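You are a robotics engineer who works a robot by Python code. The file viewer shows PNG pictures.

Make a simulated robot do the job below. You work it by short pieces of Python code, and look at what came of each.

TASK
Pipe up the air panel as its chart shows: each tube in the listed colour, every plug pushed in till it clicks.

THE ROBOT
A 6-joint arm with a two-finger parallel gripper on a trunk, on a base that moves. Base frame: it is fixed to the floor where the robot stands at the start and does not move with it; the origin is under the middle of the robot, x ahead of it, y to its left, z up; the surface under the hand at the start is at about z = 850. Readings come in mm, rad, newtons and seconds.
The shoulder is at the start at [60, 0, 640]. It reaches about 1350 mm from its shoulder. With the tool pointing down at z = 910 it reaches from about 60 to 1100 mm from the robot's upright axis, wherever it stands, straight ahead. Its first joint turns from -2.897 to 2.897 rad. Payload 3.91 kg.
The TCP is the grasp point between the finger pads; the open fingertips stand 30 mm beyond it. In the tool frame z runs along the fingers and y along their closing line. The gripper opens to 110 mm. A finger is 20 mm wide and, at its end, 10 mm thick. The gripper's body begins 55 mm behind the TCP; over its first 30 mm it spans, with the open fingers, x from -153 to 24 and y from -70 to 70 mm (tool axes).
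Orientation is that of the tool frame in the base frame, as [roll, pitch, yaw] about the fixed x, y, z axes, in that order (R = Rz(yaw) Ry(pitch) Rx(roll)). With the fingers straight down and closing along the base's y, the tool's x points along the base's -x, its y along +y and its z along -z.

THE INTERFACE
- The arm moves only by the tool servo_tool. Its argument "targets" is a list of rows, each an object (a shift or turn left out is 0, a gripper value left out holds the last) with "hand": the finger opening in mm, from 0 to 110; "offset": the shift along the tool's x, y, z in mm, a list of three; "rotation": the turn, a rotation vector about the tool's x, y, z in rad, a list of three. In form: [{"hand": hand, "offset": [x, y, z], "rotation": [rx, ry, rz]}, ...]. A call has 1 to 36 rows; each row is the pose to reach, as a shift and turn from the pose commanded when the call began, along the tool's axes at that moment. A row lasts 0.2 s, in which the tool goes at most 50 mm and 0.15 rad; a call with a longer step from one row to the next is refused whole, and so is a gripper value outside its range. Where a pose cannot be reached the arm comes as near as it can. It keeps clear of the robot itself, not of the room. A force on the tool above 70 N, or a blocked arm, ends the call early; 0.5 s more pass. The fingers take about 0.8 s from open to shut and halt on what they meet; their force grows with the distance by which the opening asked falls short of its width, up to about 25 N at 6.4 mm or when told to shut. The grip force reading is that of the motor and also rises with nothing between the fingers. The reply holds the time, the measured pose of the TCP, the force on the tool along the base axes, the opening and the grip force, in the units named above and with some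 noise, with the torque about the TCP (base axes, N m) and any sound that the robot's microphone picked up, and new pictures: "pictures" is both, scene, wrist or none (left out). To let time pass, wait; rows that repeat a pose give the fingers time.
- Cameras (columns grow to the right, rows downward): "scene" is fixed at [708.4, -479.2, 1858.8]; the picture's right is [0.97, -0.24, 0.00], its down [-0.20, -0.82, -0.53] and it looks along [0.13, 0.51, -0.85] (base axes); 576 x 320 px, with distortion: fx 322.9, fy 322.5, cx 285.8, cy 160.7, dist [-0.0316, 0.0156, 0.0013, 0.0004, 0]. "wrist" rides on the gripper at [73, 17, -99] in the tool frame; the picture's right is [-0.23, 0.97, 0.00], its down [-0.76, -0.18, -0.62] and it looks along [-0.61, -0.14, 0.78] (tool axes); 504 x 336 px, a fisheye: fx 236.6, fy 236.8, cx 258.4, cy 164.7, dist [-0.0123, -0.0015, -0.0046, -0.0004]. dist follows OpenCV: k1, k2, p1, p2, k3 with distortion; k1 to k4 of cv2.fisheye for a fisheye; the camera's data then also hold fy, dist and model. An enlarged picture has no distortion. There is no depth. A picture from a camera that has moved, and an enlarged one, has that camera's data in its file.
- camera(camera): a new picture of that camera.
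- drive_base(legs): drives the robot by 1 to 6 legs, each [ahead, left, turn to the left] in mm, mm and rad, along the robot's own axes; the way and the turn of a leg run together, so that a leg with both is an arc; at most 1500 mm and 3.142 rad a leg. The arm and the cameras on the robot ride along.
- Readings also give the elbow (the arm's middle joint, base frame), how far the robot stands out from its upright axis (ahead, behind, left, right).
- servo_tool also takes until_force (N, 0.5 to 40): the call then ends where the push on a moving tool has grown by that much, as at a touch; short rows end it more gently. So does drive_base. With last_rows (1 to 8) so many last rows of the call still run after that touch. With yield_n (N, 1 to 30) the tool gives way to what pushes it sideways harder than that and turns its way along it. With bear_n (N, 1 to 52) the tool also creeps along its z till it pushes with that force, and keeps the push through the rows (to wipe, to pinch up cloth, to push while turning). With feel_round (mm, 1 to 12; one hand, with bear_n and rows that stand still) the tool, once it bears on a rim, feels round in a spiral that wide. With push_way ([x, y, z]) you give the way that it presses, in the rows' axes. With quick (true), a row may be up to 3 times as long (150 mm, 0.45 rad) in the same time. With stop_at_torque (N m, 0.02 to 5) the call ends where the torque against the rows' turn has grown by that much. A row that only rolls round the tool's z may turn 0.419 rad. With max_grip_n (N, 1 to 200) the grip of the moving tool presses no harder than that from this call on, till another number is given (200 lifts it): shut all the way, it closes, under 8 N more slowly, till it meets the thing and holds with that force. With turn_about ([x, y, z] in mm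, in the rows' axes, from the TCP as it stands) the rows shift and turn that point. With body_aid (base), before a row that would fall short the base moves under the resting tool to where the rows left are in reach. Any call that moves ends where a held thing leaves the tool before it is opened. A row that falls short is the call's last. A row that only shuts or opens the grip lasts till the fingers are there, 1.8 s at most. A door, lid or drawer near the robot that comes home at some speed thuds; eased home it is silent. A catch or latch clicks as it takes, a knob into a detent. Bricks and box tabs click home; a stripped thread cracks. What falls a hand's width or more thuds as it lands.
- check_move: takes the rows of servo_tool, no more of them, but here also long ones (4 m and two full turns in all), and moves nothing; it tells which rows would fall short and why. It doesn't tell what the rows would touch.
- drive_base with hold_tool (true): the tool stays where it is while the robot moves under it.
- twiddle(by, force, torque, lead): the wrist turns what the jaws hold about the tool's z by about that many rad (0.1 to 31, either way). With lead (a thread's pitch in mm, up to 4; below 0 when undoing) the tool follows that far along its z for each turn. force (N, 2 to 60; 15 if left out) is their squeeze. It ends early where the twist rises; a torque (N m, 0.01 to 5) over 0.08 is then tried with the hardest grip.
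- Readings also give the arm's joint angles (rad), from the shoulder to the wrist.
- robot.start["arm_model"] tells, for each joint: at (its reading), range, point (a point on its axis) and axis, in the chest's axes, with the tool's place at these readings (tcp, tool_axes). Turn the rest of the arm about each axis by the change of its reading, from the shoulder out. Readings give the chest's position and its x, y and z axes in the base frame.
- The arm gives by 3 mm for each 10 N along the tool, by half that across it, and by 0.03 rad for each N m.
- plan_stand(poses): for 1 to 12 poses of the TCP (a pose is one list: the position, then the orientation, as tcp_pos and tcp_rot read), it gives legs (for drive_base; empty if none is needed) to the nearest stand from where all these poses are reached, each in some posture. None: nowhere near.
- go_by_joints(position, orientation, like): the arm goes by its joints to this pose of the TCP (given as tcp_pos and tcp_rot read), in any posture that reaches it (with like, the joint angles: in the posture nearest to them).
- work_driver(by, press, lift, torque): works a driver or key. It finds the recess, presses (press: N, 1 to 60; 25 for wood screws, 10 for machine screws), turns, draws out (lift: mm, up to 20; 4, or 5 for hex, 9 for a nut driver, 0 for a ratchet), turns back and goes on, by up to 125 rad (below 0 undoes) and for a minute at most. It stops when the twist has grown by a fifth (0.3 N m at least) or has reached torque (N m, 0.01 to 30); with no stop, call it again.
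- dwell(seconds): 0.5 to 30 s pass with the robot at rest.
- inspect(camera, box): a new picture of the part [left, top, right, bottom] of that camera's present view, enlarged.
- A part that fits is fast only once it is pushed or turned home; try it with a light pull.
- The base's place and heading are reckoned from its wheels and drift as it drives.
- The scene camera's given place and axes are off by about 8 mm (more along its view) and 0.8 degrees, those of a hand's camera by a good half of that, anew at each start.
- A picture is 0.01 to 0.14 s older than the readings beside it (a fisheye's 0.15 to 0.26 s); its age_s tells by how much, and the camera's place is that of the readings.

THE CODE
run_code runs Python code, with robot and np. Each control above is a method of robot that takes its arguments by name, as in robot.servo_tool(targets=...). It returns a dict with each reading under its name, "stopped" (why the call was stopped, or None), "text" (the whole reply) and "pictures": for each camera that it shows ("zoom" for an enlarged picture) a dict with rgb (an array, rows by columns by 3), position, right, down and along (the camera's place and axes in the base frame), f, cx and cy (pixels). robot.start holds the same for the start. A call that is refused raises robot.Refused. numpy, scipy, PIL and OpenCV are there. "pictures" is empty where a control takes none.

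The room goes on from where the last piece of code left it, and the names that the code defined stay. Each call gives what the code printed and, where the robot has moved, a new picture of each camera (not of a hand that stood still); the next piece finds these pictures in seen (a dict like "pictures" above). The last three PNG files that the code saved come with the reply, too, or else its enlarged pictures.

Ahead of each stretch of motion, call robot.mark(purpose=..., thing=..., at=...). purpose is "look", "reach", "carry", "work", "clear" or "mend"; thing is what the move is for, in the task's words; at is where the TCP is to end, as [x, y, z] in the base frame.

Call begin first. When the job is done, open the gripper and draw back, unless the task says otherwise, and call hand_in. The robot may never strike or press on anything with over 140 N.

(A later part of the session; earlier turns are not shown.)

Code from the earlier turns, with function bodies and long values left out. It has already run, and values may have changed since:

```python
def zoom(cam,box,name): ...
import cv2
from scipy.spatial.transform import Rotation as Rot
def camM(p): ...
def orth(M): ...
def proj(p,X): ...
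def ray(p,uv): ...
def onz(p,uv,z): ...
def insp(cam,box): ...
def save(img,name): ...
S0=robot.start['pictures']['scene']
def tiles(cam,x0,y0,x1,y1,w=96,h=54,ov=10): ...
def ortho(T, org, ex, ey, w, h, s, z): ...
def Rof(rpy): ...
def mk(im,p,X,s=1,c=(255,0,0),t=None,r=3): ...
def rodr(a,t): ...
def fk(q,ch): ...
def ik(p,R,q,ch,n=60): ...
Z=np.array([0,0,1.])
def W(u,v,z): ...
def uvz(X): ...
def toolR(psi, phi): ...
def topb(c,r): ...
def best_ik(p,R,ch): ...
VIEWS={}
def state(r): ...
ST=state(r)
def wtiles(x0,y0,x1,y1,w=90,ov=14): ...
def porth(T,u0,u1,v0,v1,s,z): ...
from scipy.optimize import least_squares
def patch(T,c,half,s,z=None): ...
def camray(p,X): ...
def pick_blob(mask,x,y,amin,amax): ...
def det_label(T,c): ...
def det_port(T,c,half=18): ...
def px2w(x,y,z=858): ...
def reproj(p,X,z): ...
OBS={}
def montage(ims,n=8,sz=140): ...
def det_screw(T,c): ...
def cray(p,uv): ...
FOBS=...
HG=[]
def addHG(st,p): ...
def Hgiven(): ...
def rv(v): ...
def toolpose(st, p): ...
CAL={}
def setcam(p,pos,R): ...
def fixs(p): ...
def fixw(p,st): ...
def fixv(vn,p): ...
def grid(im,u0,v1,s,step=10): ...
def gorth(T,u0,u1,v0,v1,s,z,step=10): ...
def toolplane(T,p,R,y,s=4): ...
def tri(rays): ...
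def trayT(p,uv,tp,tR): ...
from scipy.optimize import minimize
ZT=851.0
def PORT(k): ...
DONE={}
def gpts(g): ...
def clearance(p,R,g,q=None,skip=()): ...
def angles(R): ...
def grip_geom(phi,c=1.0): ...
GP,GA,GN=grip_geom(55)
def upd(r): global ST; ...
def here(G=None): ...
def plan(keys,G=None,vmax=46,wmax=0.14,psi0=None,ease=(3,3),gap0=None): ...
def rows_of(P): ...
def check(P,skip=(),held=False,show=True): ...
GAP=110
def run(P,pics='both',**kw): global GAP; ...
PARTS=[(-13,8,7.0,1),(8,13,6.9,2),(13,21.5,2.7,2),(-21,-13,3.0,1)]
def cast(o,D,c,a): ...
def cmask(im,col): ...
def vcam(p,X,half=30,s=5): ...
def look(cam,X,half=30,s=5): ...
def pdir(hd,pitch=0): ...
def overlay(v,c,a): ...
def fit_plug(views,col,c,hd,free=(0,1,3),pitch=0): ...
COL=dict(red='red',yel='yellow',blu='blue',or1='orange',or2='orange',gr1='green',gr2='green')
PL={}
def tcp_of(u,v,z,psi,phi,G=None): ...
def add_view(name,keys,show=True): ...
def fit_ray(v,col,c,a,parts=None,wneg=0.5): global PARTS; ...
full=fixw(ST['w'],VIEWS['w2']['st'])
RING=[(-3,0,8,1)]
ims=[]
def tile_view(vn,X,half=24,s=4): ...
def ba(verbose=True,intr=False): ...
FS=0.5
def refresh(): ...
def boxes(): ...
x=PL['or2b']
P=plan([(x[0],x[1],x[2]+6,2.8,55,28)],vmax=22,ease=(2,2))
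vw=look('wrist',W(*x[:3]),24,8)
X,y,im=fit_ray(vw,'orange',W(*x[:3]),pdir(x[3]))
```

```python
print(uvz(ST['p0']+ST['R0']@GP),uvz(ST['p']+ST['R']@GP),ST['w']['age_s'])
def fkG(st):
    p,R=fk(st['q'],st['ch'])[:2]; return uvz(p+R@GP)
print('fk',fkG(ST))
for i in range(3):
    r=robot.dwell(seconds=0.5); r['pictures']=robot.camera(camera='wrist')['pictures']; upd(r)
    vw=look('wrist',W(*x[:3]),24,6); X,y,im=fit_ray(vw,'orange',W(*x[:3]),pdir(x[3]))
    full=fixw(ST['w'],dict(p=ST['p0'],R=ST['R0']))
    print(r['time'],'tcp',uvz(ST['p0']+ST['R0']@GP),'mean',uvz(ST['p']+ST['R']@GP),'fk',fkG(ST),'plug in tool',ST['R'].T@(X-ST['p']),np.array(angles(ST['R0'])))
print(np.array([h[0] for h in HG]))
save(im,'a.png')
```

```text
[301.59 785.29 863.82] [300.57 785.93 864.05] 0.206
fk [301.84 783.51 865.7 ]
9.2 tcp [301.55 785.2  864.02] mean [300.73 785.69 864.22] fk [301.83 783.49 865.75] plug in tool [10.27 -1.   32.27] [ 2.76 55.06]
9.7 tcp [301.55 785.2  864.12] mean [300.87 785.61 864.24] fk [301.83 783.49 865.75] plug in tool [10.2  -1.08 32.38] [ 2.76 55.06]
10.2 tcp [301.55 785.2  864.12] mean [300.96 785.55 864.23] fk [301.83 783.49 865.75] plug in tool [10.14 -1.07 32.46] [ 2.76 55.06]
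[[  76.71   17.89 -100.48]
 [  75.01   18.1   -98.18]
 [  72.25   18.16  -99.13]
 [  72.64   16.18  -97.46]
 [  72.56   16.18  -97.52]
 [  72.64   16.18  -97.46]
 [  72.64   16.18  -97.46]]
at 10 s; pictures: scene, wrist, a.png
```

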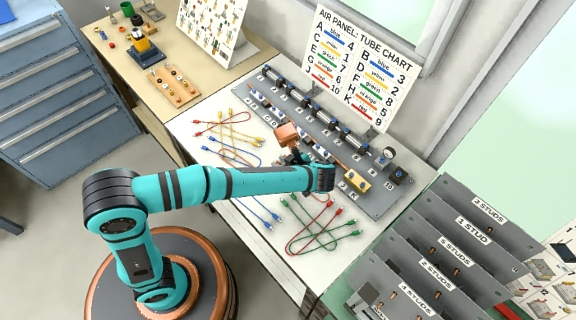

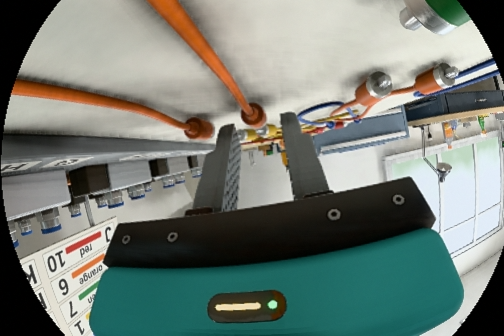

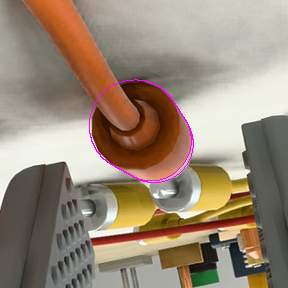

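```python
del HG[4:]
print('commanded',np.array([298.83,786.97,864.15])-np.array([303.84,785.78,913.57]))
a=VIEWS['w2']['st']; 
print('tcp',uvz(ST['p0']-a['p']))
print('cam',uvz(ST['w']['position']-VIEWS['w2']['full']['position']))
print(r['text'])
print(np.degrees(Rot.from_matrix(orth(camM(ST['w']))@orth(camM(VIEWS['w2']['full'])).T).as_rotvec()))
for h in HG: print(np.degrees(Rot.from_matrix(h[1]@HG[0][1].T).as_rotvec()))
import os; print(os.listdir('.')[-8:])
save(np.zeros((8,8,3),np.uint8),'n.png')
```

```text
commanded [ -5.01   1.19 -49.42]
tcp [ -3.01  -0.33 -48.6 ]
cam [ -4.26   1.36 -49.8 ]
time: 10.2
tcp_pos: [844.7, 86.1, 883.5]
tcp_rot: [3.127, 0.961, -1.046]
ft_force: [0.3, -0.5, 0.5]
mean force: [-0.46, -0.05, 0.39]
wrist_torque: [0.01, -0.01, 0.03]
finger_gap: 28.5
gripper_force: 0.1
joint angles: [-0.117, 0.126, 0.0, 1.939, 0.843, 1.595, -2.203]
elbow: [427.2, -116.9, 1223.1]
robot x, y, heading: [248.6, -133.8, 0.001]
stands out: [746.0, 305.0, 305.0, 305.0]
chest position: [311.4, -130.6, 639.0]
chest axes: [[1.0, 0.0005, -0.0034], [-0.0005, 1.0, -0.0004], [0.0034, 0.0004, 1.0]]
[-0.01 -0.03 -0.7 ]
[0. 0. 0.]
[-0.01  0.06 -0.06]
[0.13 0.13 0.08]
[ 0.03  0.07 -0.02]
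['z3.png', 'z1.png', 'n.png', 'v.png', 'printed.txt', 'pics', 'z2.png', 'b.png']
at 10 s; pictures: n.png
```

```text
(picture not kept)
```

```python
def srun(rows,pics='both',**kw):
    """rows: (shift in tool axes, gap[, rotvec])"""
    global GAP
    T=[dict(offset=[float(t) for t in a[0]],hand=float(a[1]),rotation=[float(t) for t in (a[2] if len(a)>2 else (0,0,0))]) for a in rows]
    r=robot.servo_tool(targets=T,pictures=pics,**kw); upd(r); GAP=rows[-1][1]; rep(r); return r
def rep(r):
    g,psi,phi=here()
    extra=[l for l in r['text'].split('\n') if not l.startswith(('tcp_','ft_force','wrist_torque','finger_gap','gripper_force','joint ang','elbow','robot x','stands','chest','time','joints allow'))]
    print('t',r['time'],'G',g,'psi %.1f phi %.1f roll %.1f'%(psi,phi,np.degrees(ST['R'][2,1])),'gap',r['finger_gap'],r['gripper_force'],'F',uvz(ST['F']),'T',uvz(ST['T']),'stop',r['stopped'],extra)
d=GN*8.0+GA*1.2+np.array([0,-1.07,0])
r=srun([(d*.6,26),(d,22),(d,0)])
c=ST['p']+ST['R']@GP; a=ST['R']@GA
vw=look('wrist',c,24,8); X,y,im=fit_ray(vw,'orange',c,a); t=ST['R'].T@(X-ST['p']); print(t,t@GN,GP@GN); save(np.hstack([im,vw['rgb']]),'a.png')
```

```text
t 11.5 G [297.72 787.37 857.91] psi 2.7 phi 55.0 roll -0.1 gap 12.7 24.6 F [-0.74  0.73  0.7 ] T [0.   0.01 0.  ] stop None []
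[ 6.49 -1.74 27.15] 20.890157389066857 19.398813533421304
at 12 s; pictures: scene, wrist, a.png
```

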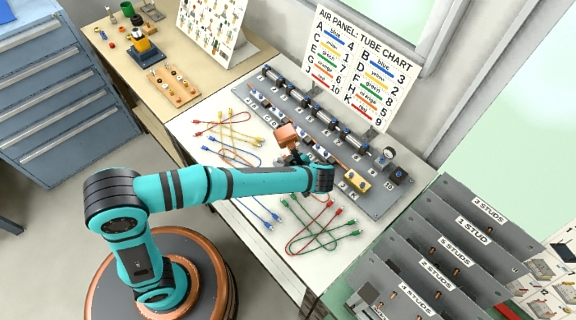

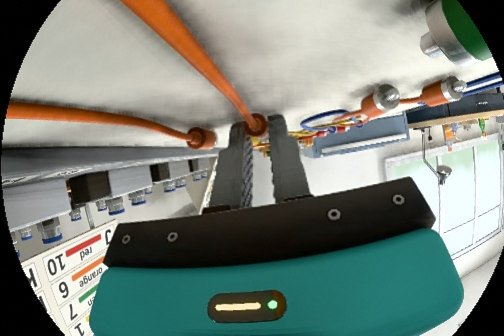

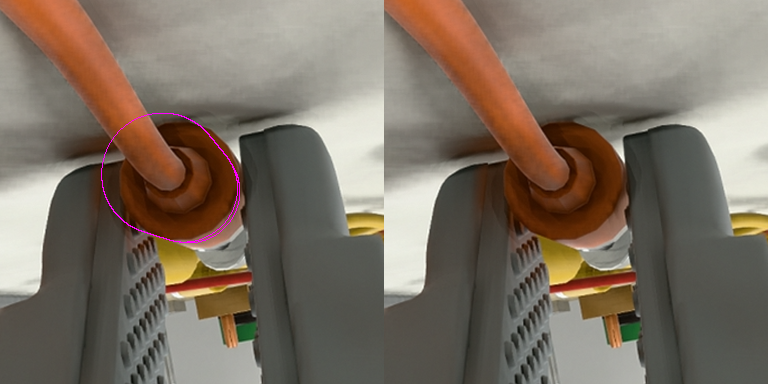

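```python
g,psi,phi=here(); pg=uvz(PORT('G'))
robot.mark(purpose='carry',thing='orange tube plug to port G',at=tcp_of(pg[0],pg[1],pg[2]+13,45,-35))
P=plan([(g[0]+2,g[1]+5,g[2]+35,psi+2,45,0),(pg[0]-15,pg[1]-50,965,32,-10,0),(pg[0],pg[1],pg[2]+21.5+14,45,-35,0)],vmax=35); check(P,held=True)
r=run(P)
add_view('w3',['PE','PF','PH','PJ','P5','P6','P7','P8','LE','LF','LG','LH','L6','L7'])
c=ST['p']+ST['R']@GP; a=ST['R']@GA
vw=look('wrist',c,30,8); vs=look('scene',c-Z*10,40,6); save(np.hstack([overlay(vw,c,a),overlay(vs,c,a)]),'a.png')
save(insp('scene',[250,120,370,220])['rgb'],'b.png')
```

```text
15 rows; joint margin 0.44 max dq 0.12 min|q5| 0.91 end q [-0.49  0.05  1.79 -0.54  0.91 -2.1 ] {'finger': (11.3, 'table', 0), 'body': (40.5, 'panel', 0), 'lamp': (79.2, 'panel', 14), 'cam': (39.1, 'table', 0), 'wrist': (78.7, 'table', 0), 'forearm': (100.1, 'table', 0)}
t 15.8 G [356.43 925.94 936.23] psi 45.3 phi -34.8 gap 12.7 25.2 F [ 0.54  0.17 -0.8 ] T [-0.    0.01 -0.03] stop None ["joints allow a turn about the tool's z of: [5.061, -0.873]"]
PE miss; PF miss; PH [1.02 1.21]; P5 [1.5  0.63]; P6 [1.21 0.82]; P7 [0.9  0.86]; LE miss; LF miss; LG miss; LH miss; L6 [1.24 1.39]; L7 [0.82 1.24];
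at 16 s; pictures: scene, wrist, v.png, a.png, b.png
```

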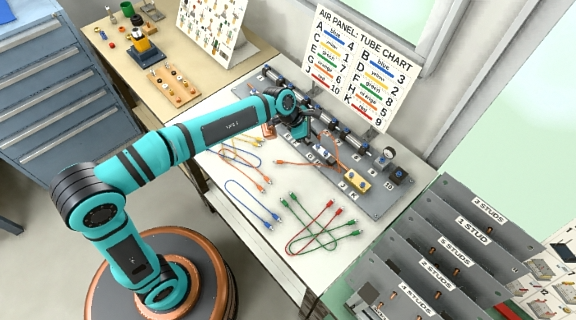

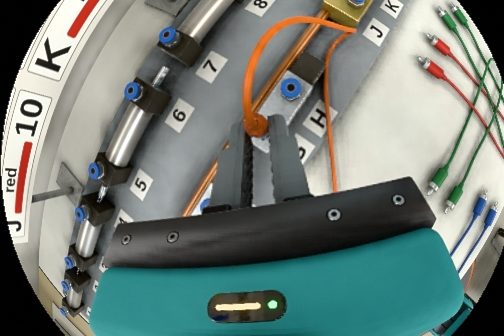

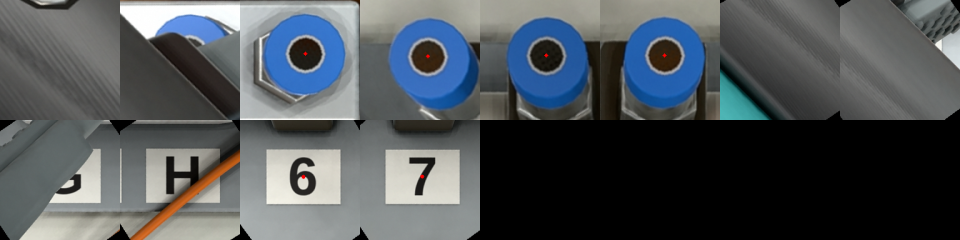

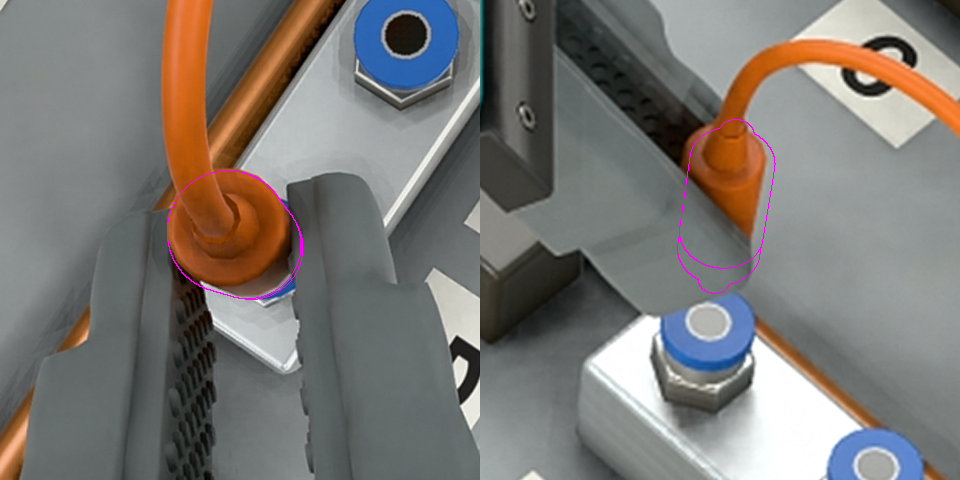

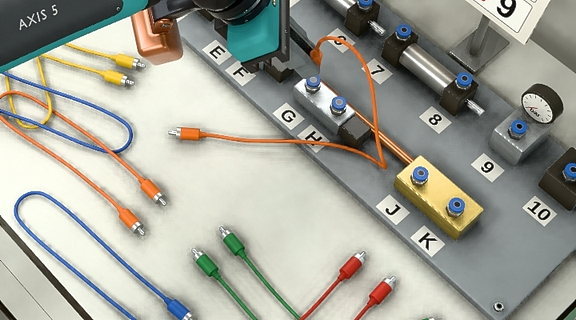

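```python
add_view('w3',['P3','P4','P2','L5','LJ','LK'])
ba(intr=True); ba(); refresh()
cp,cR=CAL['cams']['w3']; t,Rh=CAL['he']; tR=cR@Rh.T; tp=cp-tR@t
print('G by vision',uvz(tp+tR@GP),'pin',uvz(tp+tR@(GP+GA*21.5)),'axis',uvz(tR@GA),'port',uvz(PORT('G')))
print('G by tcp',uvz(ST['p0']+ST['R0']@GP),'mean',here()[0],'fk',fkG(ST))
```

```text
P3 [1.69 0.48]; P4 [1.57 0.68]; P2 [1.68 0.48]; L5 [1.53 1.09]; LJ [0.26 2.02]; []
fingers [0.67 0.55 0.28 0.41]
cost 10.35317194694241 515 intr [-0.56  0.14]
scene [ 4.23  0.91 -5.64] [-0.51  0.39  0.2 ] he [  76.91   14.98 -103.78] [ 2.88 -2.53 -4.95] [0.07 0.69 0.13]
w0 [ 0.2  -0.83 -0.21] [-0.03  0.17 -0.75]
w1 [-0.25  0.19 -0.23] [0.07 0.05 0.49]
w2 [ 0.95 -0.32  0.05] [ 0.21 -0.03 -0.21]
w3 [-0.35  0.14  0.41] [-0.13  0.12 -0.38]
{'LA': array([ -1.12, 892.65, 862.91]), 'PA': array([ -0.99, 927.71, 901.65]), 'PG': array([357.15, 927.37, 901.65]), 'PK': array([566.27, 926.92, 901.66]), 'P1': array([ -65.44, 1047.14,  911.55]), 'P6': array([ 322.44, 1046.58,  911.57]), 'P8': array([ 471.78, 1046.59,  911.56]), 'P9': array([ 551.36, 1042.75,  911.03]), 'P10': array([ 623.02, 1043.15,  910.36]), 'Gor2b': array([299.57, 787.38, 857.43])}
[]
fingers [0.66 0.56 0.29 0.41]
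cost 10.848503824978309 515 intr [-0.  0.]
scene [  5.35   5.53 -11.56] [-0.55  0.4   0.2 ] he [  77.09   15.1  -103.96] [ 3.06 -2.41 -5.13] [0.05 0.66 0.14]
w0 [ 0.31 -0.8  -0.18] [-0.02  0.15 -0.7 ]
w1 [-0.28  0.18 -0.18] [0.18 0.06 0.66]
w2 [ 1.05 -0.27  0.03] [ 0.12 -0.05 -0.33]
w3 [-0.34  0.09  0.36] [-0.04  0.16 -0.41]
{'LA': array([ -0.89, 892.69, 862.91]), 'PA': array([ -0.76, 927.74, 901.62]), 'PG': array([357.16, 927.37, 901.63]), 'PK': array([566.  , 926.91, 901.63]), 'P1': array([ -65.28, 1047.21,  911.53]), 'P6': array([ 322.5 , 1046.52,  911.54]), 'P8': array([ 471.71, 1046.5 ,  911.54]), 'P9': array([ 551.22, 1042.54,  911.18]), 'P10': array([ 622.82, 1042.87,  910.64]), 'Gor2b': array([299.62, 787.48, 857.45])}
G by vision [356.2  925.67 936.59] pin [356.23 925.53 915.09] axis [ 0.   -0.01 -1.  ] port [357.16 927.37 901.63]
G by tcp [356.46 926.41 936.07] mean [356.43 925.94 936.23] fk [359.07 922.81 938.6 ]
at 16 s; pictures: v.png
```

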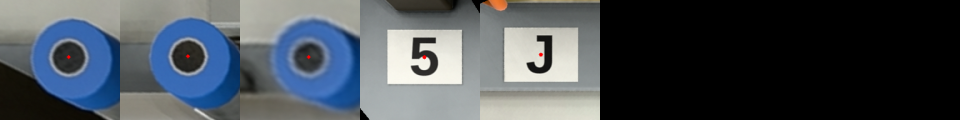

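```python
def circ(c,a,s,r,n=90):
    e1=np.cross(a,[0.3,0.5,0.81]); e1/=np.linalg.norm(e1); e2=np.cross(a,e1); t=np.linspace(0,2*np.pi,n,endpoint=False)
    N=np.outer(np.cos(t),e1)+np.outer(np.sin(t),e2); return c+a*s+r*N,N
def inhand(G=None,A=None,name=None):
    G=GP if G is None else G; A=GA if A is None else A
    tp,tR=toolpose(dict(p=ST['p0'],R=ST['R0']),ST['w']); N=np.cross(A,[0,1,0]); N*=np.sign(N@GN)
    v=look('wrist',tp+tR@G,16,10); im=cv2.GaussianBlur(v['rgb'],(0,0),1.0).astype(np.float32)
    def samp(X):
        uv=proj(v,X).astype(np.float32); return cv2.remap(im,uv[None,:,0].copy(),uv[None,:,1].copy(),cv2.INTER_LINEAR)[0]
    def edge(c,a,s,r,front):
        X,Nn=circ(c,a,s,r); vd=X-v['position']; vd/=np.linalg.norm(vd,axis=1)[:,None]
        g=np.linalg.norm(samp(X+Nn*.2)-samp(X-Nn*.2),axis=1); w=np.ones(len(X))
        if front: w=((Nn*vd).sum(1)<-0.02)*(np.abs(Nn@tR[:,1])<0.55)
        return (np.sqrt(g)*w).sum()/max(w.sum(),1)
    def sc(y): return -edge(tp+tR@(G+N*y[0]+np.array([0,y[1],0])+A*y[2]),tR@A,-12.4,7,False)
    best=min(((sc([i,j,0]),i,j) for i in np.arange(-4,4.1,.25) for j in np.arange(-2,2.1,.25)))
    y=minimize(sc,[best[1],best[2],0],method='Nelder-Mead',options=dict(initial_simplex=np.array([best[1],best[2],0])+np.vstack([np.zeros(3),np.diag([.2,.2,2])]))).x
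    y2=minimize(lambda z:sc([z[0],z[1],0]),[best[1],best[2]],method='Nelder-Mead',options=dict(initial_simplex=np.array(best[1:])+np.vstack([np.zeros(2),np.diag([.2,.2])]))).x
    back=G+N*y2[0]+np.array([0,y2[1],0])-A*12.4
    ps=np.arange(-12,12.1,.5); sco=[]
    for p_ in ps:
        A2=A*np.cos(np.radians(p_))+N*np.sin(np.radians(p_)); c=tp+tR@(back+A2*12.4)
        sco.append(edge(c,tR@A2,8,7,True)+edge(c,tR@A2,13,6.9,True))
    p_=ps[int(np.argmax(sco))]; A2=A*np.cos(np.radians(p_))+N*np.sin(np.radians(p_)); C=back+A2*12.4
    out=v['rgb'].copy()
    for s_,col in((-12.4,(255,0,255)),(8,(0,255,255)),(13,(255,255,0))):
        for uv in proj(v,circ(tp+tR@C,tR@A2,s_,7,40)[0]): cv2.circle(out,(int(round(uv[0])),int(round(uv[1]))),1,col,-1)
    print('in hand: dn %.2f dy %.2f (free fit %s) pitch %.1f'%(y2[0],y2[1],y,p_))
    return C,A2,np.hstack([v['rgb'],out])
C,A2,im=inhand(); save(im,'a.png')
print('pin',uvz(tp+tR@(C+A2*21.5)),'port',uvz(PORT('G')))
```

```text
in hand: dn 0.36 dy -0.06 (free fit [ 0.57 -0.29  1.98]) pitch -1.0
pin [356.03 925.42 915.1 ] port [357.16 927.37 901.63]
at 16 s; pictures: a.png
```

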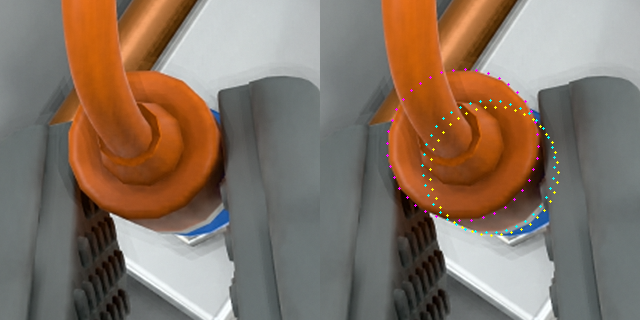

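```python
e=PORT('G')-(tp+tR@(C+A2*21.5)); lat=e*[1,1,0]; h=-e[2]
robot.mark(purpose='work',thing='push orange plug into port G',at=tcp_of(*uvz(PORT('G')+Z*13),45,-35))
T_=ST['R'].T
r=srun([(T_@(lat*min(1,(i+1)/2)-Z*d),0) for i,d in enumerate([4,8,h-2,h,h+2,h+4,h+5.5,h+7,h+8.5])],until_force=8)
save(look('scene',PORT('G')+Z*10,35,7)['rgb'],'a.png')
```

```text
t 18.7 G [358.18 927.16 918.38] psi 45.3 phi -35.3 roll 0.4 gap 12.7 25.3 F [0.69 0.65 2.6 ] T [ 0.02 -0.05 -0.02] stop stopped in row 9: the force on the tool changed by as much as was asked; the commanded pose now lies on the row's line, as far along as the tool got ["stopped in row 9: the force on the tool changed by as much as was asked; the commanded pose now lies on the row's line, as far along as the tool got"]
at 19 s; pictures: scene, wrist, a.png
```

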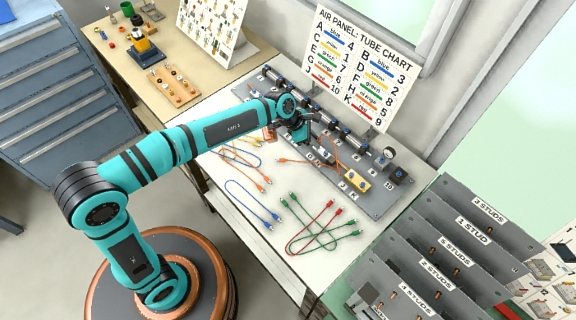

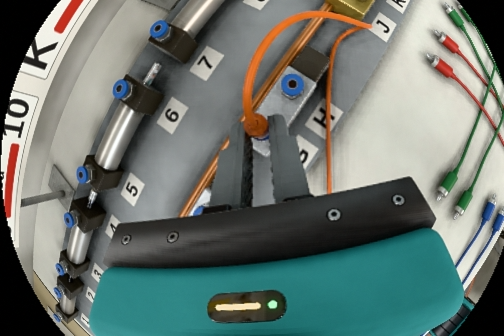

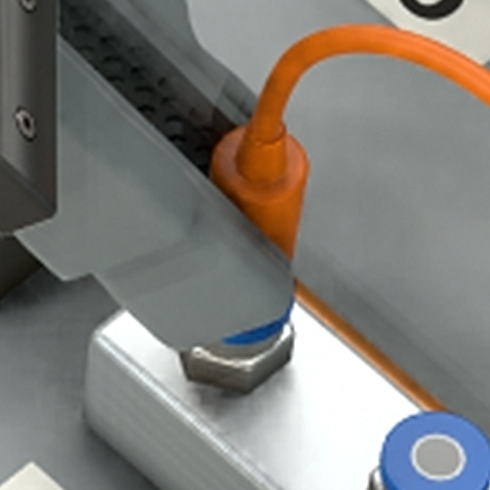

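```python
T_=ST['R'].T
r=srun([(T_@(-Z*d),0) for d in [2,4,5.5,7,8,9]],until_force=25)
C,A2,im=inhand()
save(np.hstack([cv2.resize(im,(980,490)),look('scene',PORT('G')+Z*10,35,7)['rgb']]),'a.png')
```

```text
t 20.2 G [358.66 926.66 913.28] psi 45.3 phi -35.3 roll -0.0 gap 12.7 25.1 F [ 2.4  1.1 10.3] T [ 0.22 -0.22  0.01] stop None ['heard: snap']
in hand: dn 0.32 dy -0.06 (free fit [ 0.59 -0.28  2.  ]) pitch -1.0
at 21 s; pictures: scene, wrist, a.png
```

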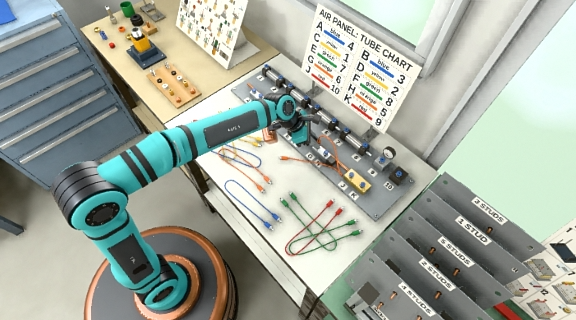

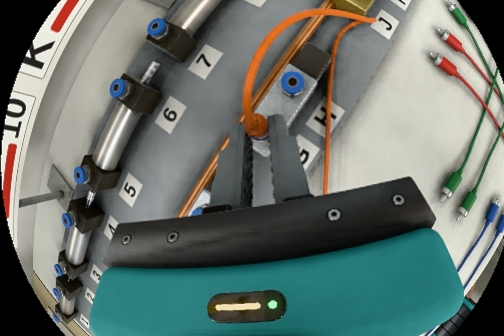

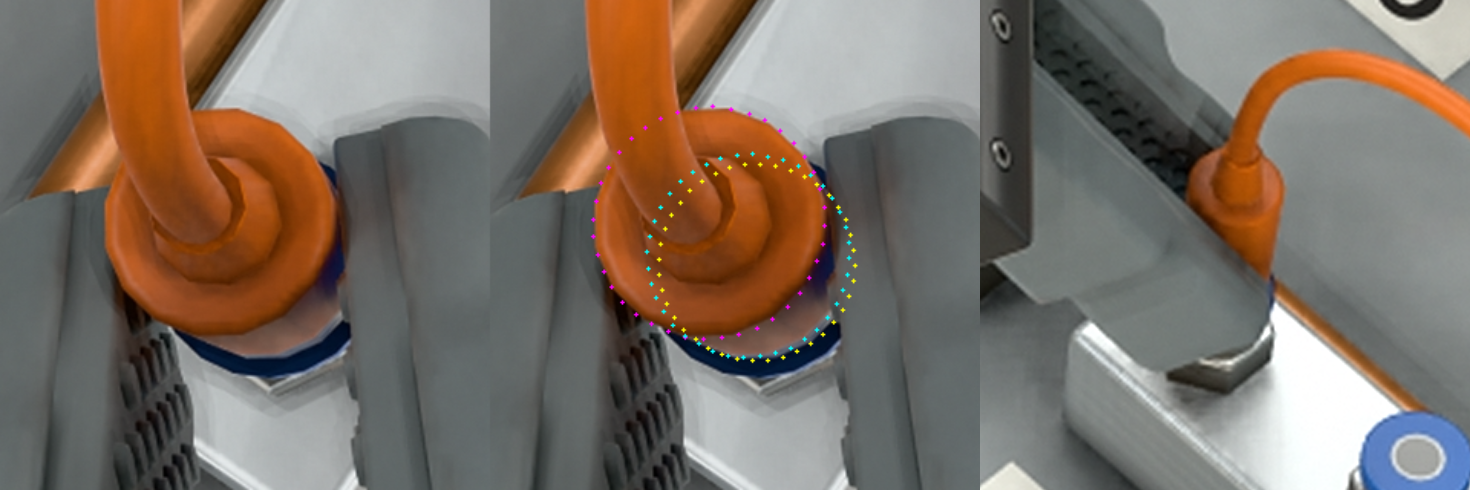

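```python
T_=ST['R'].T
r=srun([(T_@(Z*d),0) for d in [3.5,5.8,5.8]],pics='wrist')
def stiles(u0,u1,v0,v1,z=858,w=110,h=62):
    uv=proj(fixs(S0),np.array([W(u,v,zz) for u in(u0,u1) for v in(v0,v1) for zz in(z,)])); lo=np.maximum(uv.min(0)-3,0); hi=np.minimum(uv.max(0)+3,[576,320])
    T=[]
    for y in np.arange(lo[1],hi[1]-8,h-8):
        for x_ in np.arange(lo[0],hi[0]-8,w-8):
            x_=min(x_,576-w); y=min(y,320-h); T.append(fixs(insp('scene',[x_,y,x_+w,y+h])))
    return T
def top(u0=-130,u1=720,v0=580,v1=1120,s=1.3,z=857.5,name='t.png'):
    im=gorth(stiles(u0,u1,v0,v1),u0,u1,v0,v1,s,z,50); save(im,name); return im
_=top(200,620,700,1100,2)
```

```text
t 21.4 G [358.51 927.62 912.96] psi 45.2 phi -34.7 roll 0.1 gap 12.7 24.9 F [ 0.87 -1.14 -1.1 ] T [-0.06 -0.03 -0.02] stop None []
at 21 s; pictures: scene, wrist, t.png
```

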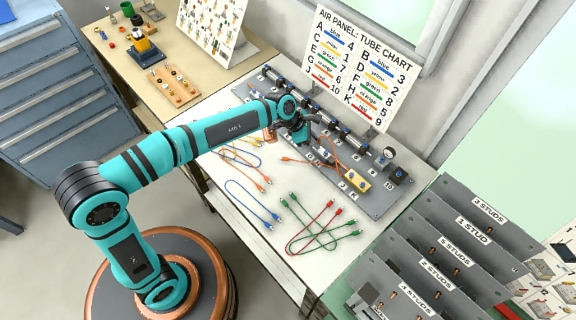

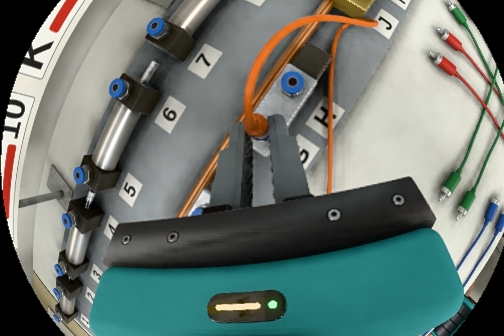

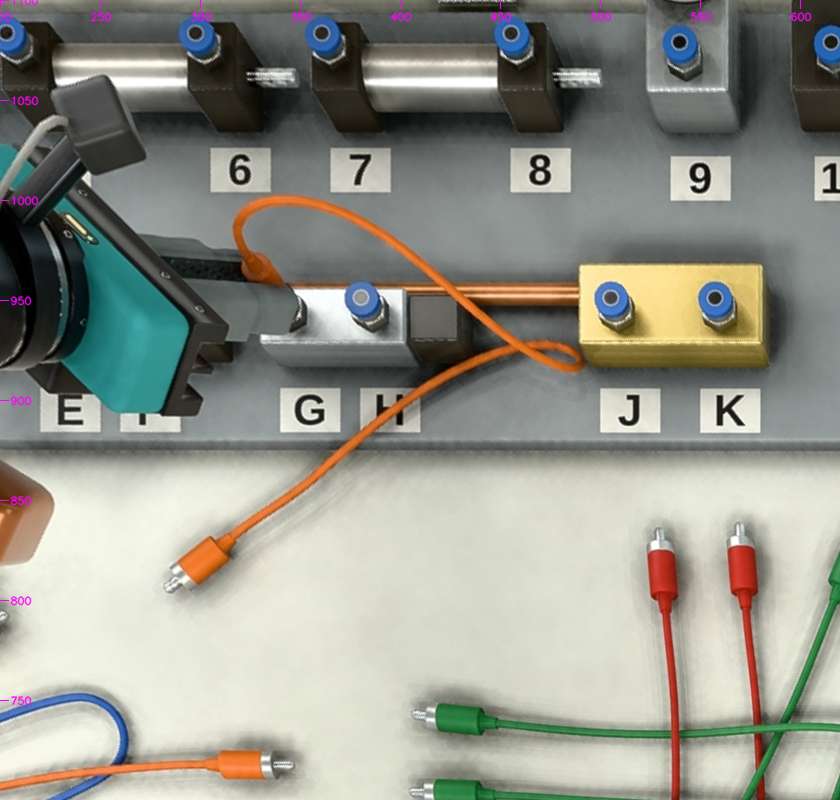

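```python
T_=ST['R'].T
r=srun([(T_@(Z*d),0) for d in [2.2,2.2]],pics='wrist')
tp,tR=toolpose(dict(p=ST['p0'],R=ST['R0']),ST['w']); t,Rh=CAL['he']
cp=tp+tR@t; cR=tR@Rh
v=look('scene',cp,70,6); im=v['rgb'].copy()
for sx in(-1,1):
    for sy in(-1,1):
        for z_ in(0,-25): mk(im,v,cp+cR@np.array([15*sx,15*sy,z_]),t='%d,%d,%d'%(15*sx,15*sy,z_))
save(im,'a.png'); CAMV=[(v,cp,cR)]
```

```text
t 21.8 G [358.58 927.15 912.71] psi 45.2 phi -34.4 roll 0.3 gap 12.7 25.5 F [ 1.06 -0.56 -9.4 ] T [-0.19  0.1   0.  ] stop None []
at 22 s; pictures: scene, wrist, a.png
```

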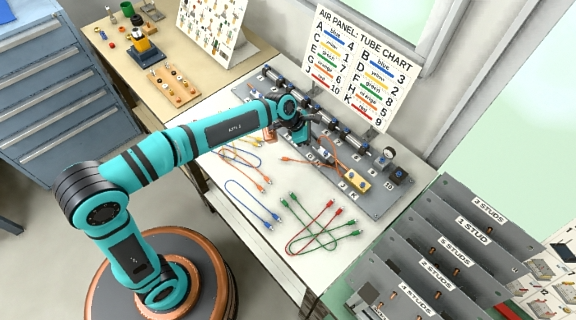

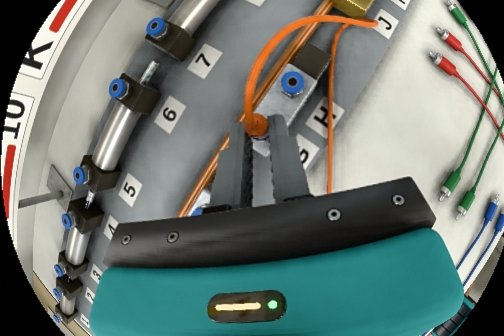

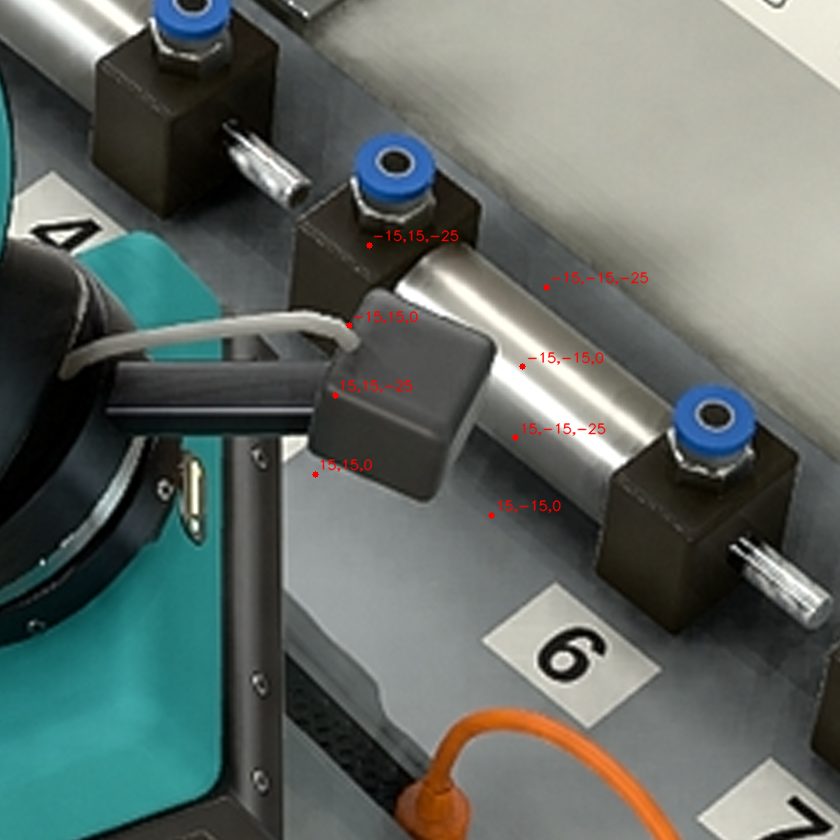

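```python
DONE['G']='or2b'
_g=gpts
def gpts(g):
    P=_g(g); t,Rh=CAL['he']
    c=np.array([(x,y,z) for x in(-11,1,14) for y in(-11,12) for z in(-21,0)],float)@Rh.T+t
    P['cam']=np.vstack([c,np.linspace([68,14,-112],[34,8,-120],4)]); return P
def locate(col,u,v,hd,z=857.5,free=(0,1,3),name='a.png',half=30):
    vs=look('scene',W(u,v,z),half,5); x,cs=fit_plug([vs],col,W(u,v,z),hd,free=free)
    print(col,x,round(cs)); im=overlay(vs,W(*x[:3]),pdir(x[3],x[4]))
    if name: save(im,name)
    return x,vs
x,vs=locate('orange',300,820,217)
def gclear(x,ps,ph,g=28):
    G=grip_geom(ph)[0]; R=toolR(ps,ph); c=clearance(W(*x[:3])-R@G,R,g); return {k:(round(float(a),1),b) for k,(a,b) in c.items() if k!='finger'}
for ph in(55,52,50):
    for ps in(20,26,30,34,38): print(ph,ps,gclear(x,ps,ph))
p6=uvz(PORT('6'))
for ph in(-35,-38,-40):
    for ps in(25,35,45,60):
        G=grip_geom(ph+90)[0]; R=toolR(ps,ph); c=clearance(PORT('6')+Z*12-R@G,R,14); print(ph,ps,{k:(round(float(a),1),b) for k,(a,b) in c.items() if k in('body','lamp','cam','wrist')})
```

```text
orange [300.08 818.68 857.5  218.41   0.  ] -166
55 20 {'body': (2.5, 'valves'), 'lamp': (103.6, 'PG'), 'cam': (4.9, 'panel'), 'wrist': (39.8, 'PH')}
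55 26 {'body': (-5.2, 'PG'), 'lamp': (103.4, 'PG'), 'cam': (-4.5, 'panel'), 'wrist': (29.2, 'PG')}
55 30 {'body': (-0.9, 'PG'), 'lamp': (103.9, 'PG'), 'cam': (-4.5, 'panel'), 'wrist': (21.0, 'PG')}
55 34 {'body': (-0.3, 'PG'), 'lamp': (104.8, 'PG'), 'cam': (-4.5, 'panel'), 'wrist': (13.0, 'PG')}
55 38 {'body': (-2.4, 'PG'), 'lamp': (106.0, 'PG'), 'cam': (-4.5, 'panel'), 'wrist': (6.0, 'PG')}
52 20 {'body': (2.4, 'PG'), 'lamp': (108.3, 'PG'), 'cam': (6.6, 'panel'), 'wrist': (40.9, 'PG')}
52 26 {'body': (-4.3, 'PG'), 'lamp': (108.8, 'PG'), 'cam': (4.3, 'panel'), 'wrist': (29.3, 'PG')}
52 30 {'body': (0.8, 'PG'), 'lamp': (109.6, 'PG'), 'cam': (4.3, 'panel'), 'wrist': (22.0, 'PG')}
52 34 {'body': (-2.3, 'PG'), 'lamp': (110.8, 'PG'), 'cam': (4.3, 'panel'), 'wrist': (15.4, 'PG')}
52 38 {'body': (-4.7, 'PG'), 'lamp': (112.2, 'PG'), 'cam': (-2.7, 'valves'), 'wrist': (9.5, 'PG')}
50 20 {'body': (2.7, 'PG'), 'lamp': (111.5, 'PG'), 'cam': (11.4, 'panel'), 'wrist': (41.1, 'PG')}
50 26 {'body': (-3.6, 'PG'), 'lamp': (112.4, 'PG'), 'cam': (9.5, 'panel'), 'wrist': (30.3, 'PG')}
50 30 {'body': (0.6, 'PG'), 'lamp': (113.5, 'PG'), 'cam': (9.5, 'panel'), 'wrist': (23.7, 'PG')}
50 34 {'body': (-3.5, 'PG'), 'lamp': (114.9, 'PG'), 'cam': (8.2, 'valves'), 'wrist': (17.0, 'PG')}
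50 38 {'body': (-6.4, 'PG'), 'lamp': (116.4, 'PG'), 'cam': (-2.5, 'valves'), 'wrist': (9.0, 'PG')}
-35 25 {'body': (21.5, 'chart'), 'lamp': (17.1, 'PD'), 'cam': (90.2, 'chart'), 'wrist': (79.9, 'chart')}
-35 35 {'body': (32.2, 'chart'), 'lamp': (17.2, 'PD'), 'cam': (90.1, 'chart'), 'wrist': (93.6, 'chart')}
-35 45 {'body': (44.0, 'chart'), 'lamp': (17.2, 'PD'), 'cam': (89.8, 'chart'), 'wrist': (106.5, 'chart')}
-35 60 {'body': (40.9, 'PG'), 'lamp': (23.4, 'PD'), 'cam': (89.0, 'chart'), 'wrist': (104.2, 'PG')}
-38 25 {'body': (23.0, 'chart'), 'lamp': (7.5, 'PD'), 'cam': (93.5, 'chart'), 'wrist': (81.6, 'chart')}
-38 35 {'body': (34.2, 'chart'), 'lamp': (7.8, 'PD'), 'cam': (94.5, 'chart'), 'wrist': (96.5, 'chart')}
-38 45 {'body': (46.2, 'PG'), 'lamp': (7.7, 'PD'), 'cam': (95.3, 'chart'), 'wrist': (110.3, 'chart')}
-38 60 {'body': (37.1, 'PG'), 'lamp': (17.6, 'PD'), 'cam': (95.7, 'chart'), 'wrist': (100.8, 'PG')}
-40 25 {'body': (23.9, 'chart'), 'lamp': (1.1, 'PD'), 'cam': (95.6, 'chart'), 'wrist': (82.7, 'chart')}
-40 35 {'body': (35.5, 'chart'), 'lamp': (2.7, 'PD'), 'cam': (97.4, 'chart'), 'wrist': (98.4, 'chart')}
-40 45 {'body': (45.0, 'PG'), 'lamp': (2.5, 'PD'), 'cam': (98.8, 'chart'), 'wrist': (107.3, 'PE')}
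-40 60 {'body': (34.5, 'PG'), 'lamp': (14.7, 'PE'), 'cam': (100.0, 'chart'), 'wrist': (98.6, 'PG')}
at 22 s; pictures: a.png
```

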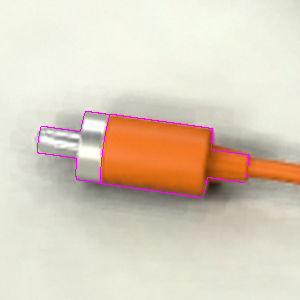

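```python
def release_rows(unload=1.5,gap=26,back=30):
    p,R=ST['p']-Z*unload,ST['R']
    return [(p,R,gap)]
def from_pose(p,R,fn):
    old=(ST['p'],ST['R']); ST['p'],ST['R']=p,R
    try: return fn()
    finally: ST['p'],ST['R']=old
g,psi,phi=here()
back=uvz(-ST['R'][:,2])
robot.mark(purpose='clear',thing='orange plug in port G',at=[float(t) for t in ST['p']-ST['R'][:,2]*30])
r=srun([(ST['R'].T@(-Z*2.2),0),(ST['R'].T@(-Z*2.2),26)],pics='none')
g,psi,phi=here()
P=plan([(*(g+back*28),psi,phi+2,28),(310,850,962,28,8,30),(x[0],x[1],857.5+45,14,55,31)],vmax=35); check(P,skip=('PG',)); check(P[3:])
print(gclear(x,14,55,31))
```

```text
t 22.6 G [358.76 926.73 914.23] psi 45.2 phi -34.9 roll 0.2 gap 26.3 0.0 F [ 0.82  0.7  -1.1 ] T [-0.02  0.    0.01] stop None []
15 rows; joint margin 0.25 max dq 0.13 min|q5| 0.9 end q [-0.16  0.21  1.77  0.78  1.75 -2.23] {'finger': (24.9, 'valves', 0), 'body': (46.5, 'PH', 14), 'lamp': (69.4, 'table', 0), 'cam': (46.2, 'panel', 14), 'wrist': (80.5, 'PH', 14), 'forearm': (88.9, 'PJ', 14)}
12 rows; joint margin 0.25 max dq 0.32 min|q5| 1.2 end q [-0.16  0.21  1.77  0.78  1.75 -2.23] {'finger': (38.1, 'PG', 0), 'body': (14.0, 'PG', 11), 'lamp': (137.5, 'PD', 0), 'cam': (46.2, 'panel', 11), 'wrist': (72.3, 'PG', 11), 'forearm': (88.9, 'PJ', 11)}
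{'body': (8.0, 'valves'), 'lamp': (102.5, 'PG'), 'cam': (8.5, 'table'), 'wrist': (48.1, 'PJ')}
at 23 s; pictures: scene, wrist
```

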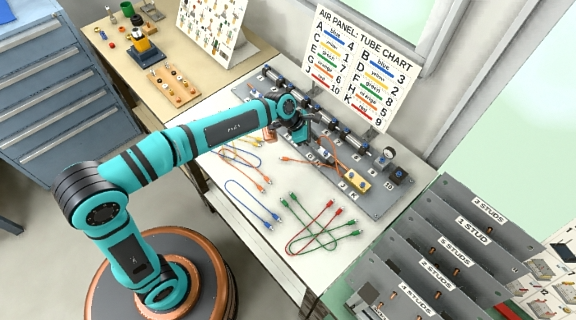

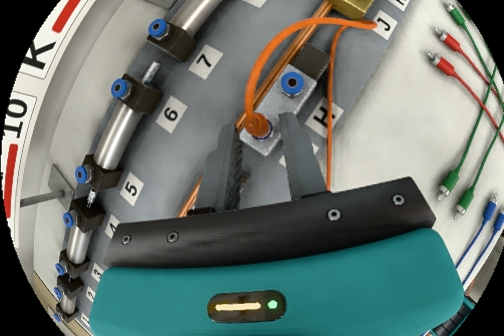

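```python
robot.mark(purpose='reach',thing='orange tube, second plug',at=tcp_of(x[0],x[1],857.5,14,55))
P=plan([(*(g+back*28),psi,phi+2,28),(310,850,958,28,8,30),(x[0],x[1],857.5+45,14,53,31),(x[0],x[1],857.5+12,14,55,31)],vmax=35); check(P,skip=('PG',))
r=run(P)
def tpose(): return toolpose(dict(p=ST['p0'],R=ST['R0']),ST['w'])
def see_plug(col,x,G=None,A=None,N=None):
    G=GP if G is None else G; A=GA if A is None else A; N=GN if N is None else N
    vw=look('wrist',W(*x[:3]),24,7); X,y,im=fit_ray(vw,col,W(*x[:3]),pdir(x[3],x[4]),wneg=0.1)
    tp,tR=tpose(); t=tR.T@(X-tp)-G
    print('plug seen at',uvz(X),'from grip: down %.1f y %.1f ahead %.1f'%(t@N,t[1],t@A)); return t,np.hstack([vw['rgb'],im])
t_,im=see_plug('orange',x); save(im,'a.png')
```

```text
16 rows; joint margin 0.27 max dq 0.12 min|q5| 0.9 end q [-0.16  0.22  1.8   0.77  1.71 -2.27] {'finger': (12.5, 'table', 15), 'body': (15.3, 'valves', 15), 'lamp': (69.2, 'table', 0), 'cam': (20.5, 'table', 15), 'wrist': (56.6, 'PH', 15), 'forearm': (59.5, 'PJ', 15)}
t 26.9 G [299.24 817.34 870.37] psi 14.0 phi 55.3 gap 30.5 0.0 F [-0.18 -0.13 -0.6 ] T [ 0.02 -0.02 -0.07] stop None ["joints allow a turn about the tool's z of: [5.236, -0.698]"]
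plug seen at [300.31 818.   856.62] from grip: down 13.7 y -0.4 ahead -1.3
at 27 s; pictures: scene, wrist, a.png
```

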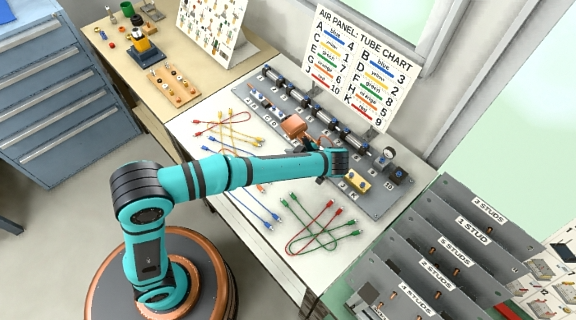

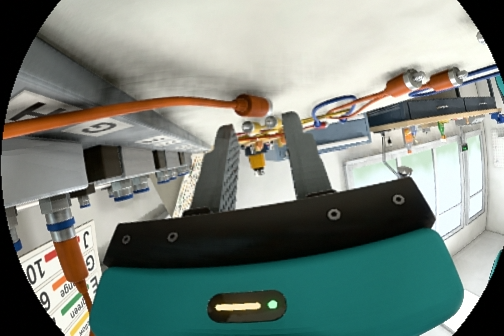

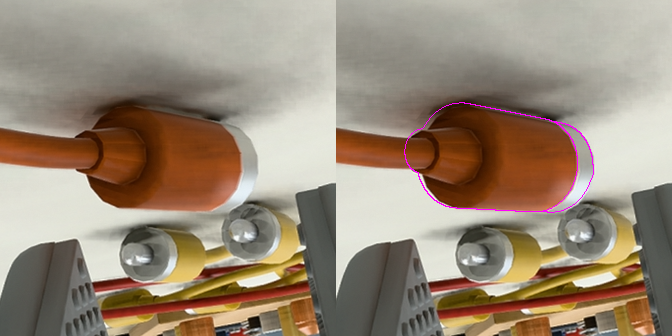

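```python
def grab(t,gap=None,extra=0.0,**kw):
    gap=GAP if gap is None else gap
    d=t+GN*extra
    return srun([(d*.6,gap),(d,gap),(d,0)],**kw)
r=grab(t_,extra=-0.2)
C,A2,im=inhand(); save(im,'a.png')
```

```text
t 28.2 G [300.23 819.69 857.24] psi 13.9 phi 55.4 roll 0.0 gap 12.8 25.0 F [-0.18  0.09  0.6 ] T [0.   0.02 0.  ] stop None []
in hand: dn 0.26 dy 0.10 (free fit [ 0.82 -0.24  6.56]) pitch 0.5
at 28 s; pictures: scene, wrist, a.png
```

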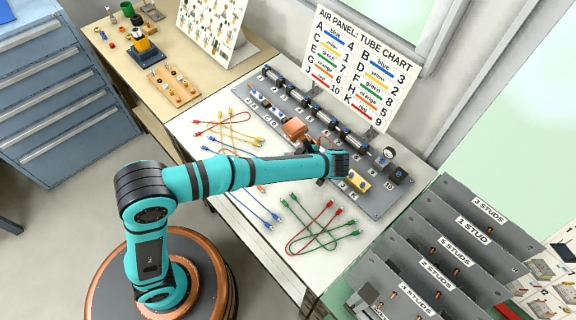

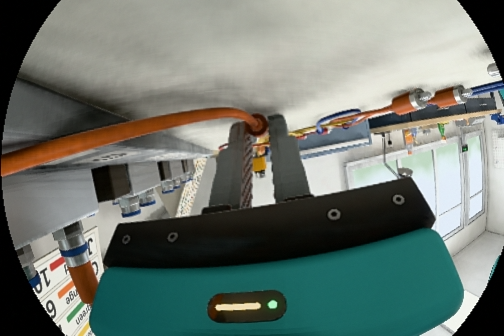

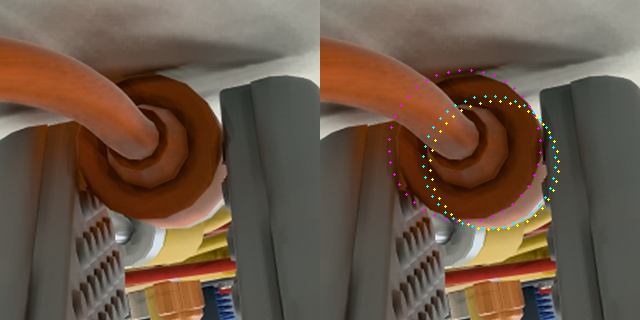

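```python
def pnp(keys,show=True,name='v.png'):
    """tool pose from ports and labels in the hand picture"""
    st=dict(p=ST['p0'],R=ST['R0']); full=fixw(ST['w'],st); ims=[]; O=[]
    for k in keys:
        X=CAL['pts'][k]; uv=proj(full,X)
        if not(20<uv[0]<484 and 15<uv[1]<(245-0.2*(uv[0]-105))): continue
        if k[0]=='P' and k[1:] in DONE: continue
        if np.linalg.norm(X-full['position'])>420: continue
        v=look('wrist',X,30,6)
        if k[0]=='P':
            Y,im,d=det_port([v],X,12)
            if Y is not None and not 6.8<d<8.6: Y=None
        else: Y,im=det_label([v],X)
        if Y is not None and np.linalg.norm(Y-X)<7: O.append((k,camray(full,Y))); ims.append(im)
    tp,tR=tpose(); t,Rh=CAL['he']
    def pose(x): return tp+x[:3],rv(x[3:])@tR
    def res(x):
        p,R=pose(x); cp=p+R@t; cR=R@Rh; r=[x[:3]/1.0,x[3:]/0.002]
        for k,d in O:
            c=cR.T@(CAL['pts'][k]-cp); r.append(np.cross(c,d)/(0.15+0.001*np.linalg.norm(c)))
        return np.concatenate(r)
    s=least_squares(res,np.zeros(6),loss='cauchy',x_scale=[1,1,1,.002,.002,.002]); e=np.linalg.norm(s.fun[6:].reshape(-1,3),axis=1)
    if show: print('pnp',[(k,round(float(m),1)) for (k,d),m in zip(O,e)],uvz(s.x[:3]),s.x[3:]*1000)
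    LASTO[:]=[(k,d) for (k,d),m in zip(O,e) if m<2]
    return pose(s.x)
LASTO=[]
ALLK=[k for k in CAL['pts'] if k[0] in 'PL']
def keep_view():
    n='w%d'%len([v for v in VIEWS if v[0]=='w']); VIEWS[n]=dict(st=dict(p=ST['p0'],R=ST['R0']),full=ST['w'])
    for k,d in LASTO: OBS[(n,k)]=d
def aim(port,col,G=None,A=None):
    global AIM
    C,A2,im=inhand(G,A); p,R=pnp(ALLK); pin=p+R@(C+A2*21.5); e=PORT(port)-pin
    AIM=dict(p=p,R=R,C=C,A=A2,e=e,port=port)
    print('port - pin',uvz(e),'axis',uvz(R@A2))
    vs=look('scene',(PORT(port)+p+R@C)/2,32,5)
    save(np.hstack([im,vs['rgb'],overlay(vs,p+R@C,R@A2)]),'a.png')
g,psi,phi=here(); p6=uvz(PORT('6'))
robot.mark(purpose='carry',thing='orange tube plug to port 6',at=tcp_of(p6[0],p6[1],p6[2]+13,35,-35))
P=plan([(g[0]-3,g[1]+2,g[2]+48,psi,48,0),(298,905,980,24,0,0),(316,1015,975,34,-32,0),(p6[0],p6[1],p6[2]+21.5+17,35,-35,0)],vmax=38); check(P,held=True)
r=run(P)
aim('6','orange'); keep_view()
```

```text
15 rows; joint margin 0.31 max dq 0.12 min|q5| 1.11 end q [-0.56  0.29  1.48 -0.58  1.11 -1.92] {'finger': (12.2, 'table', 0), 'body': (12.7, 'PG', 1), 'lamp': (43.7, 'PD', 14), 'cam': (22.8, 'table', 0), 'wrist': (54.9, 'PG', 0), 'forearm': (62.2, 'PJ', 0)}
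t 31.7 G [ 321.69 1047.6   949.27] psi 35.1 phi -35.3 gap 12.8 25.4 F [-0.3  0.5 -0.3] T [ 0.   -0.01  0.03] stop None ["joints allow a turn about the tool's z of: [4.887, -1.047]"]
in hand: dn -0.33 dy 0.50 (free fit [-0.46  0.6  -0.94]) pitch 2.0
pnp [('L7', 0.3), ('L8', 2.1), ('LJ', 0.7), ('P7', 0.5)] [-1.03 -3.85  3.28] [-0.47  0.42 -0.04]
port - pin [  0.75   2.65 -19.54] axis [ 0.03  0.02 -1.  ]
at 32 s; pictures: scene, wrist, a.png
```

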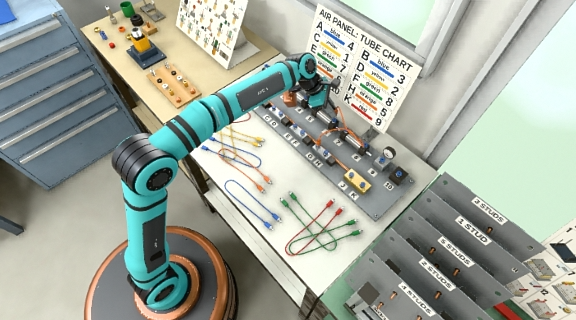

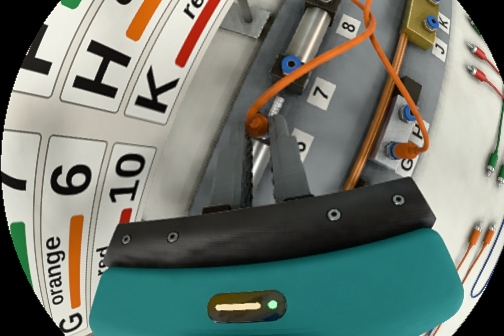

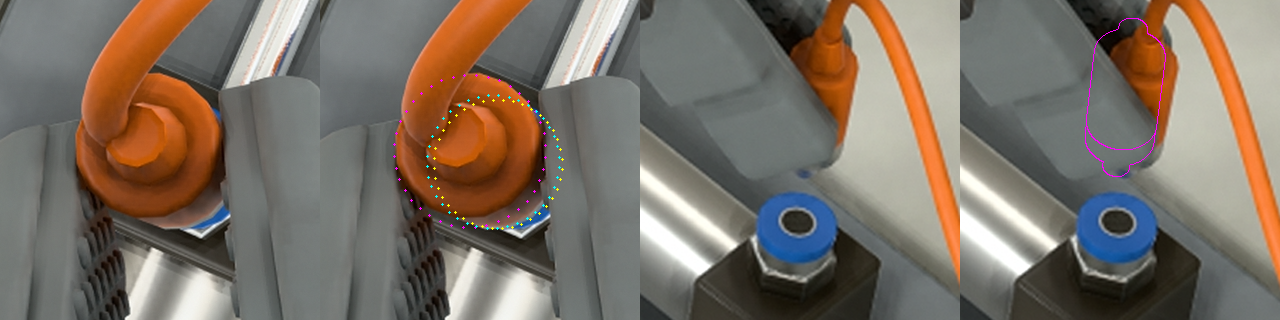

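```python
for k in [k for k in OBS if k[0]=='w4']: del OBS[k]
del VIEWS['w4']
old=ST['w']; oldfull=seen['wrist']['rgb'].copy()
def settle(t=0.5):
    r=robot.dwell(seconds=t); r['pictures']=robot.camera(camera='wrist')['pictures']; upd(r); HG.pop(); rep(r); return r
r=settle()
print(ST['w']['position']-old['position'],ST['w']['age_s'],old['age_s'])
aim('6','orange')
```

```text
t 32.2 G [ 321.71 1047.38  949.04] psi 35.1 phi -35.3 roll -0.0 gap 12.8 25.4 F [ 1.51 -0.35  0.6 ] T [ 0.03 -0.03 -0.01] stop None ['mean force: [-0.31, 0.15, -0.05]']
[-0.1 -0.1 -0.2] 0.212 0.211
in hand: dn -0.39 dy 0.39 (free fit [-0.77  0.69 -2.56]) pitch 2.0
pnp [('L7', 0.5), ('L8', 0.6), ('LJ', 0.8), ('P7', 0.4), ('PJ', 1.0)] [-0.76 -0.24  0.58] [-0.78  0.12 -0.26]
port - pin [  0.56  -0.89 -16.59] axis [ 0.03  0.02 -1.  ]
at 32 s; pictures: scene, wrist, a.png
```

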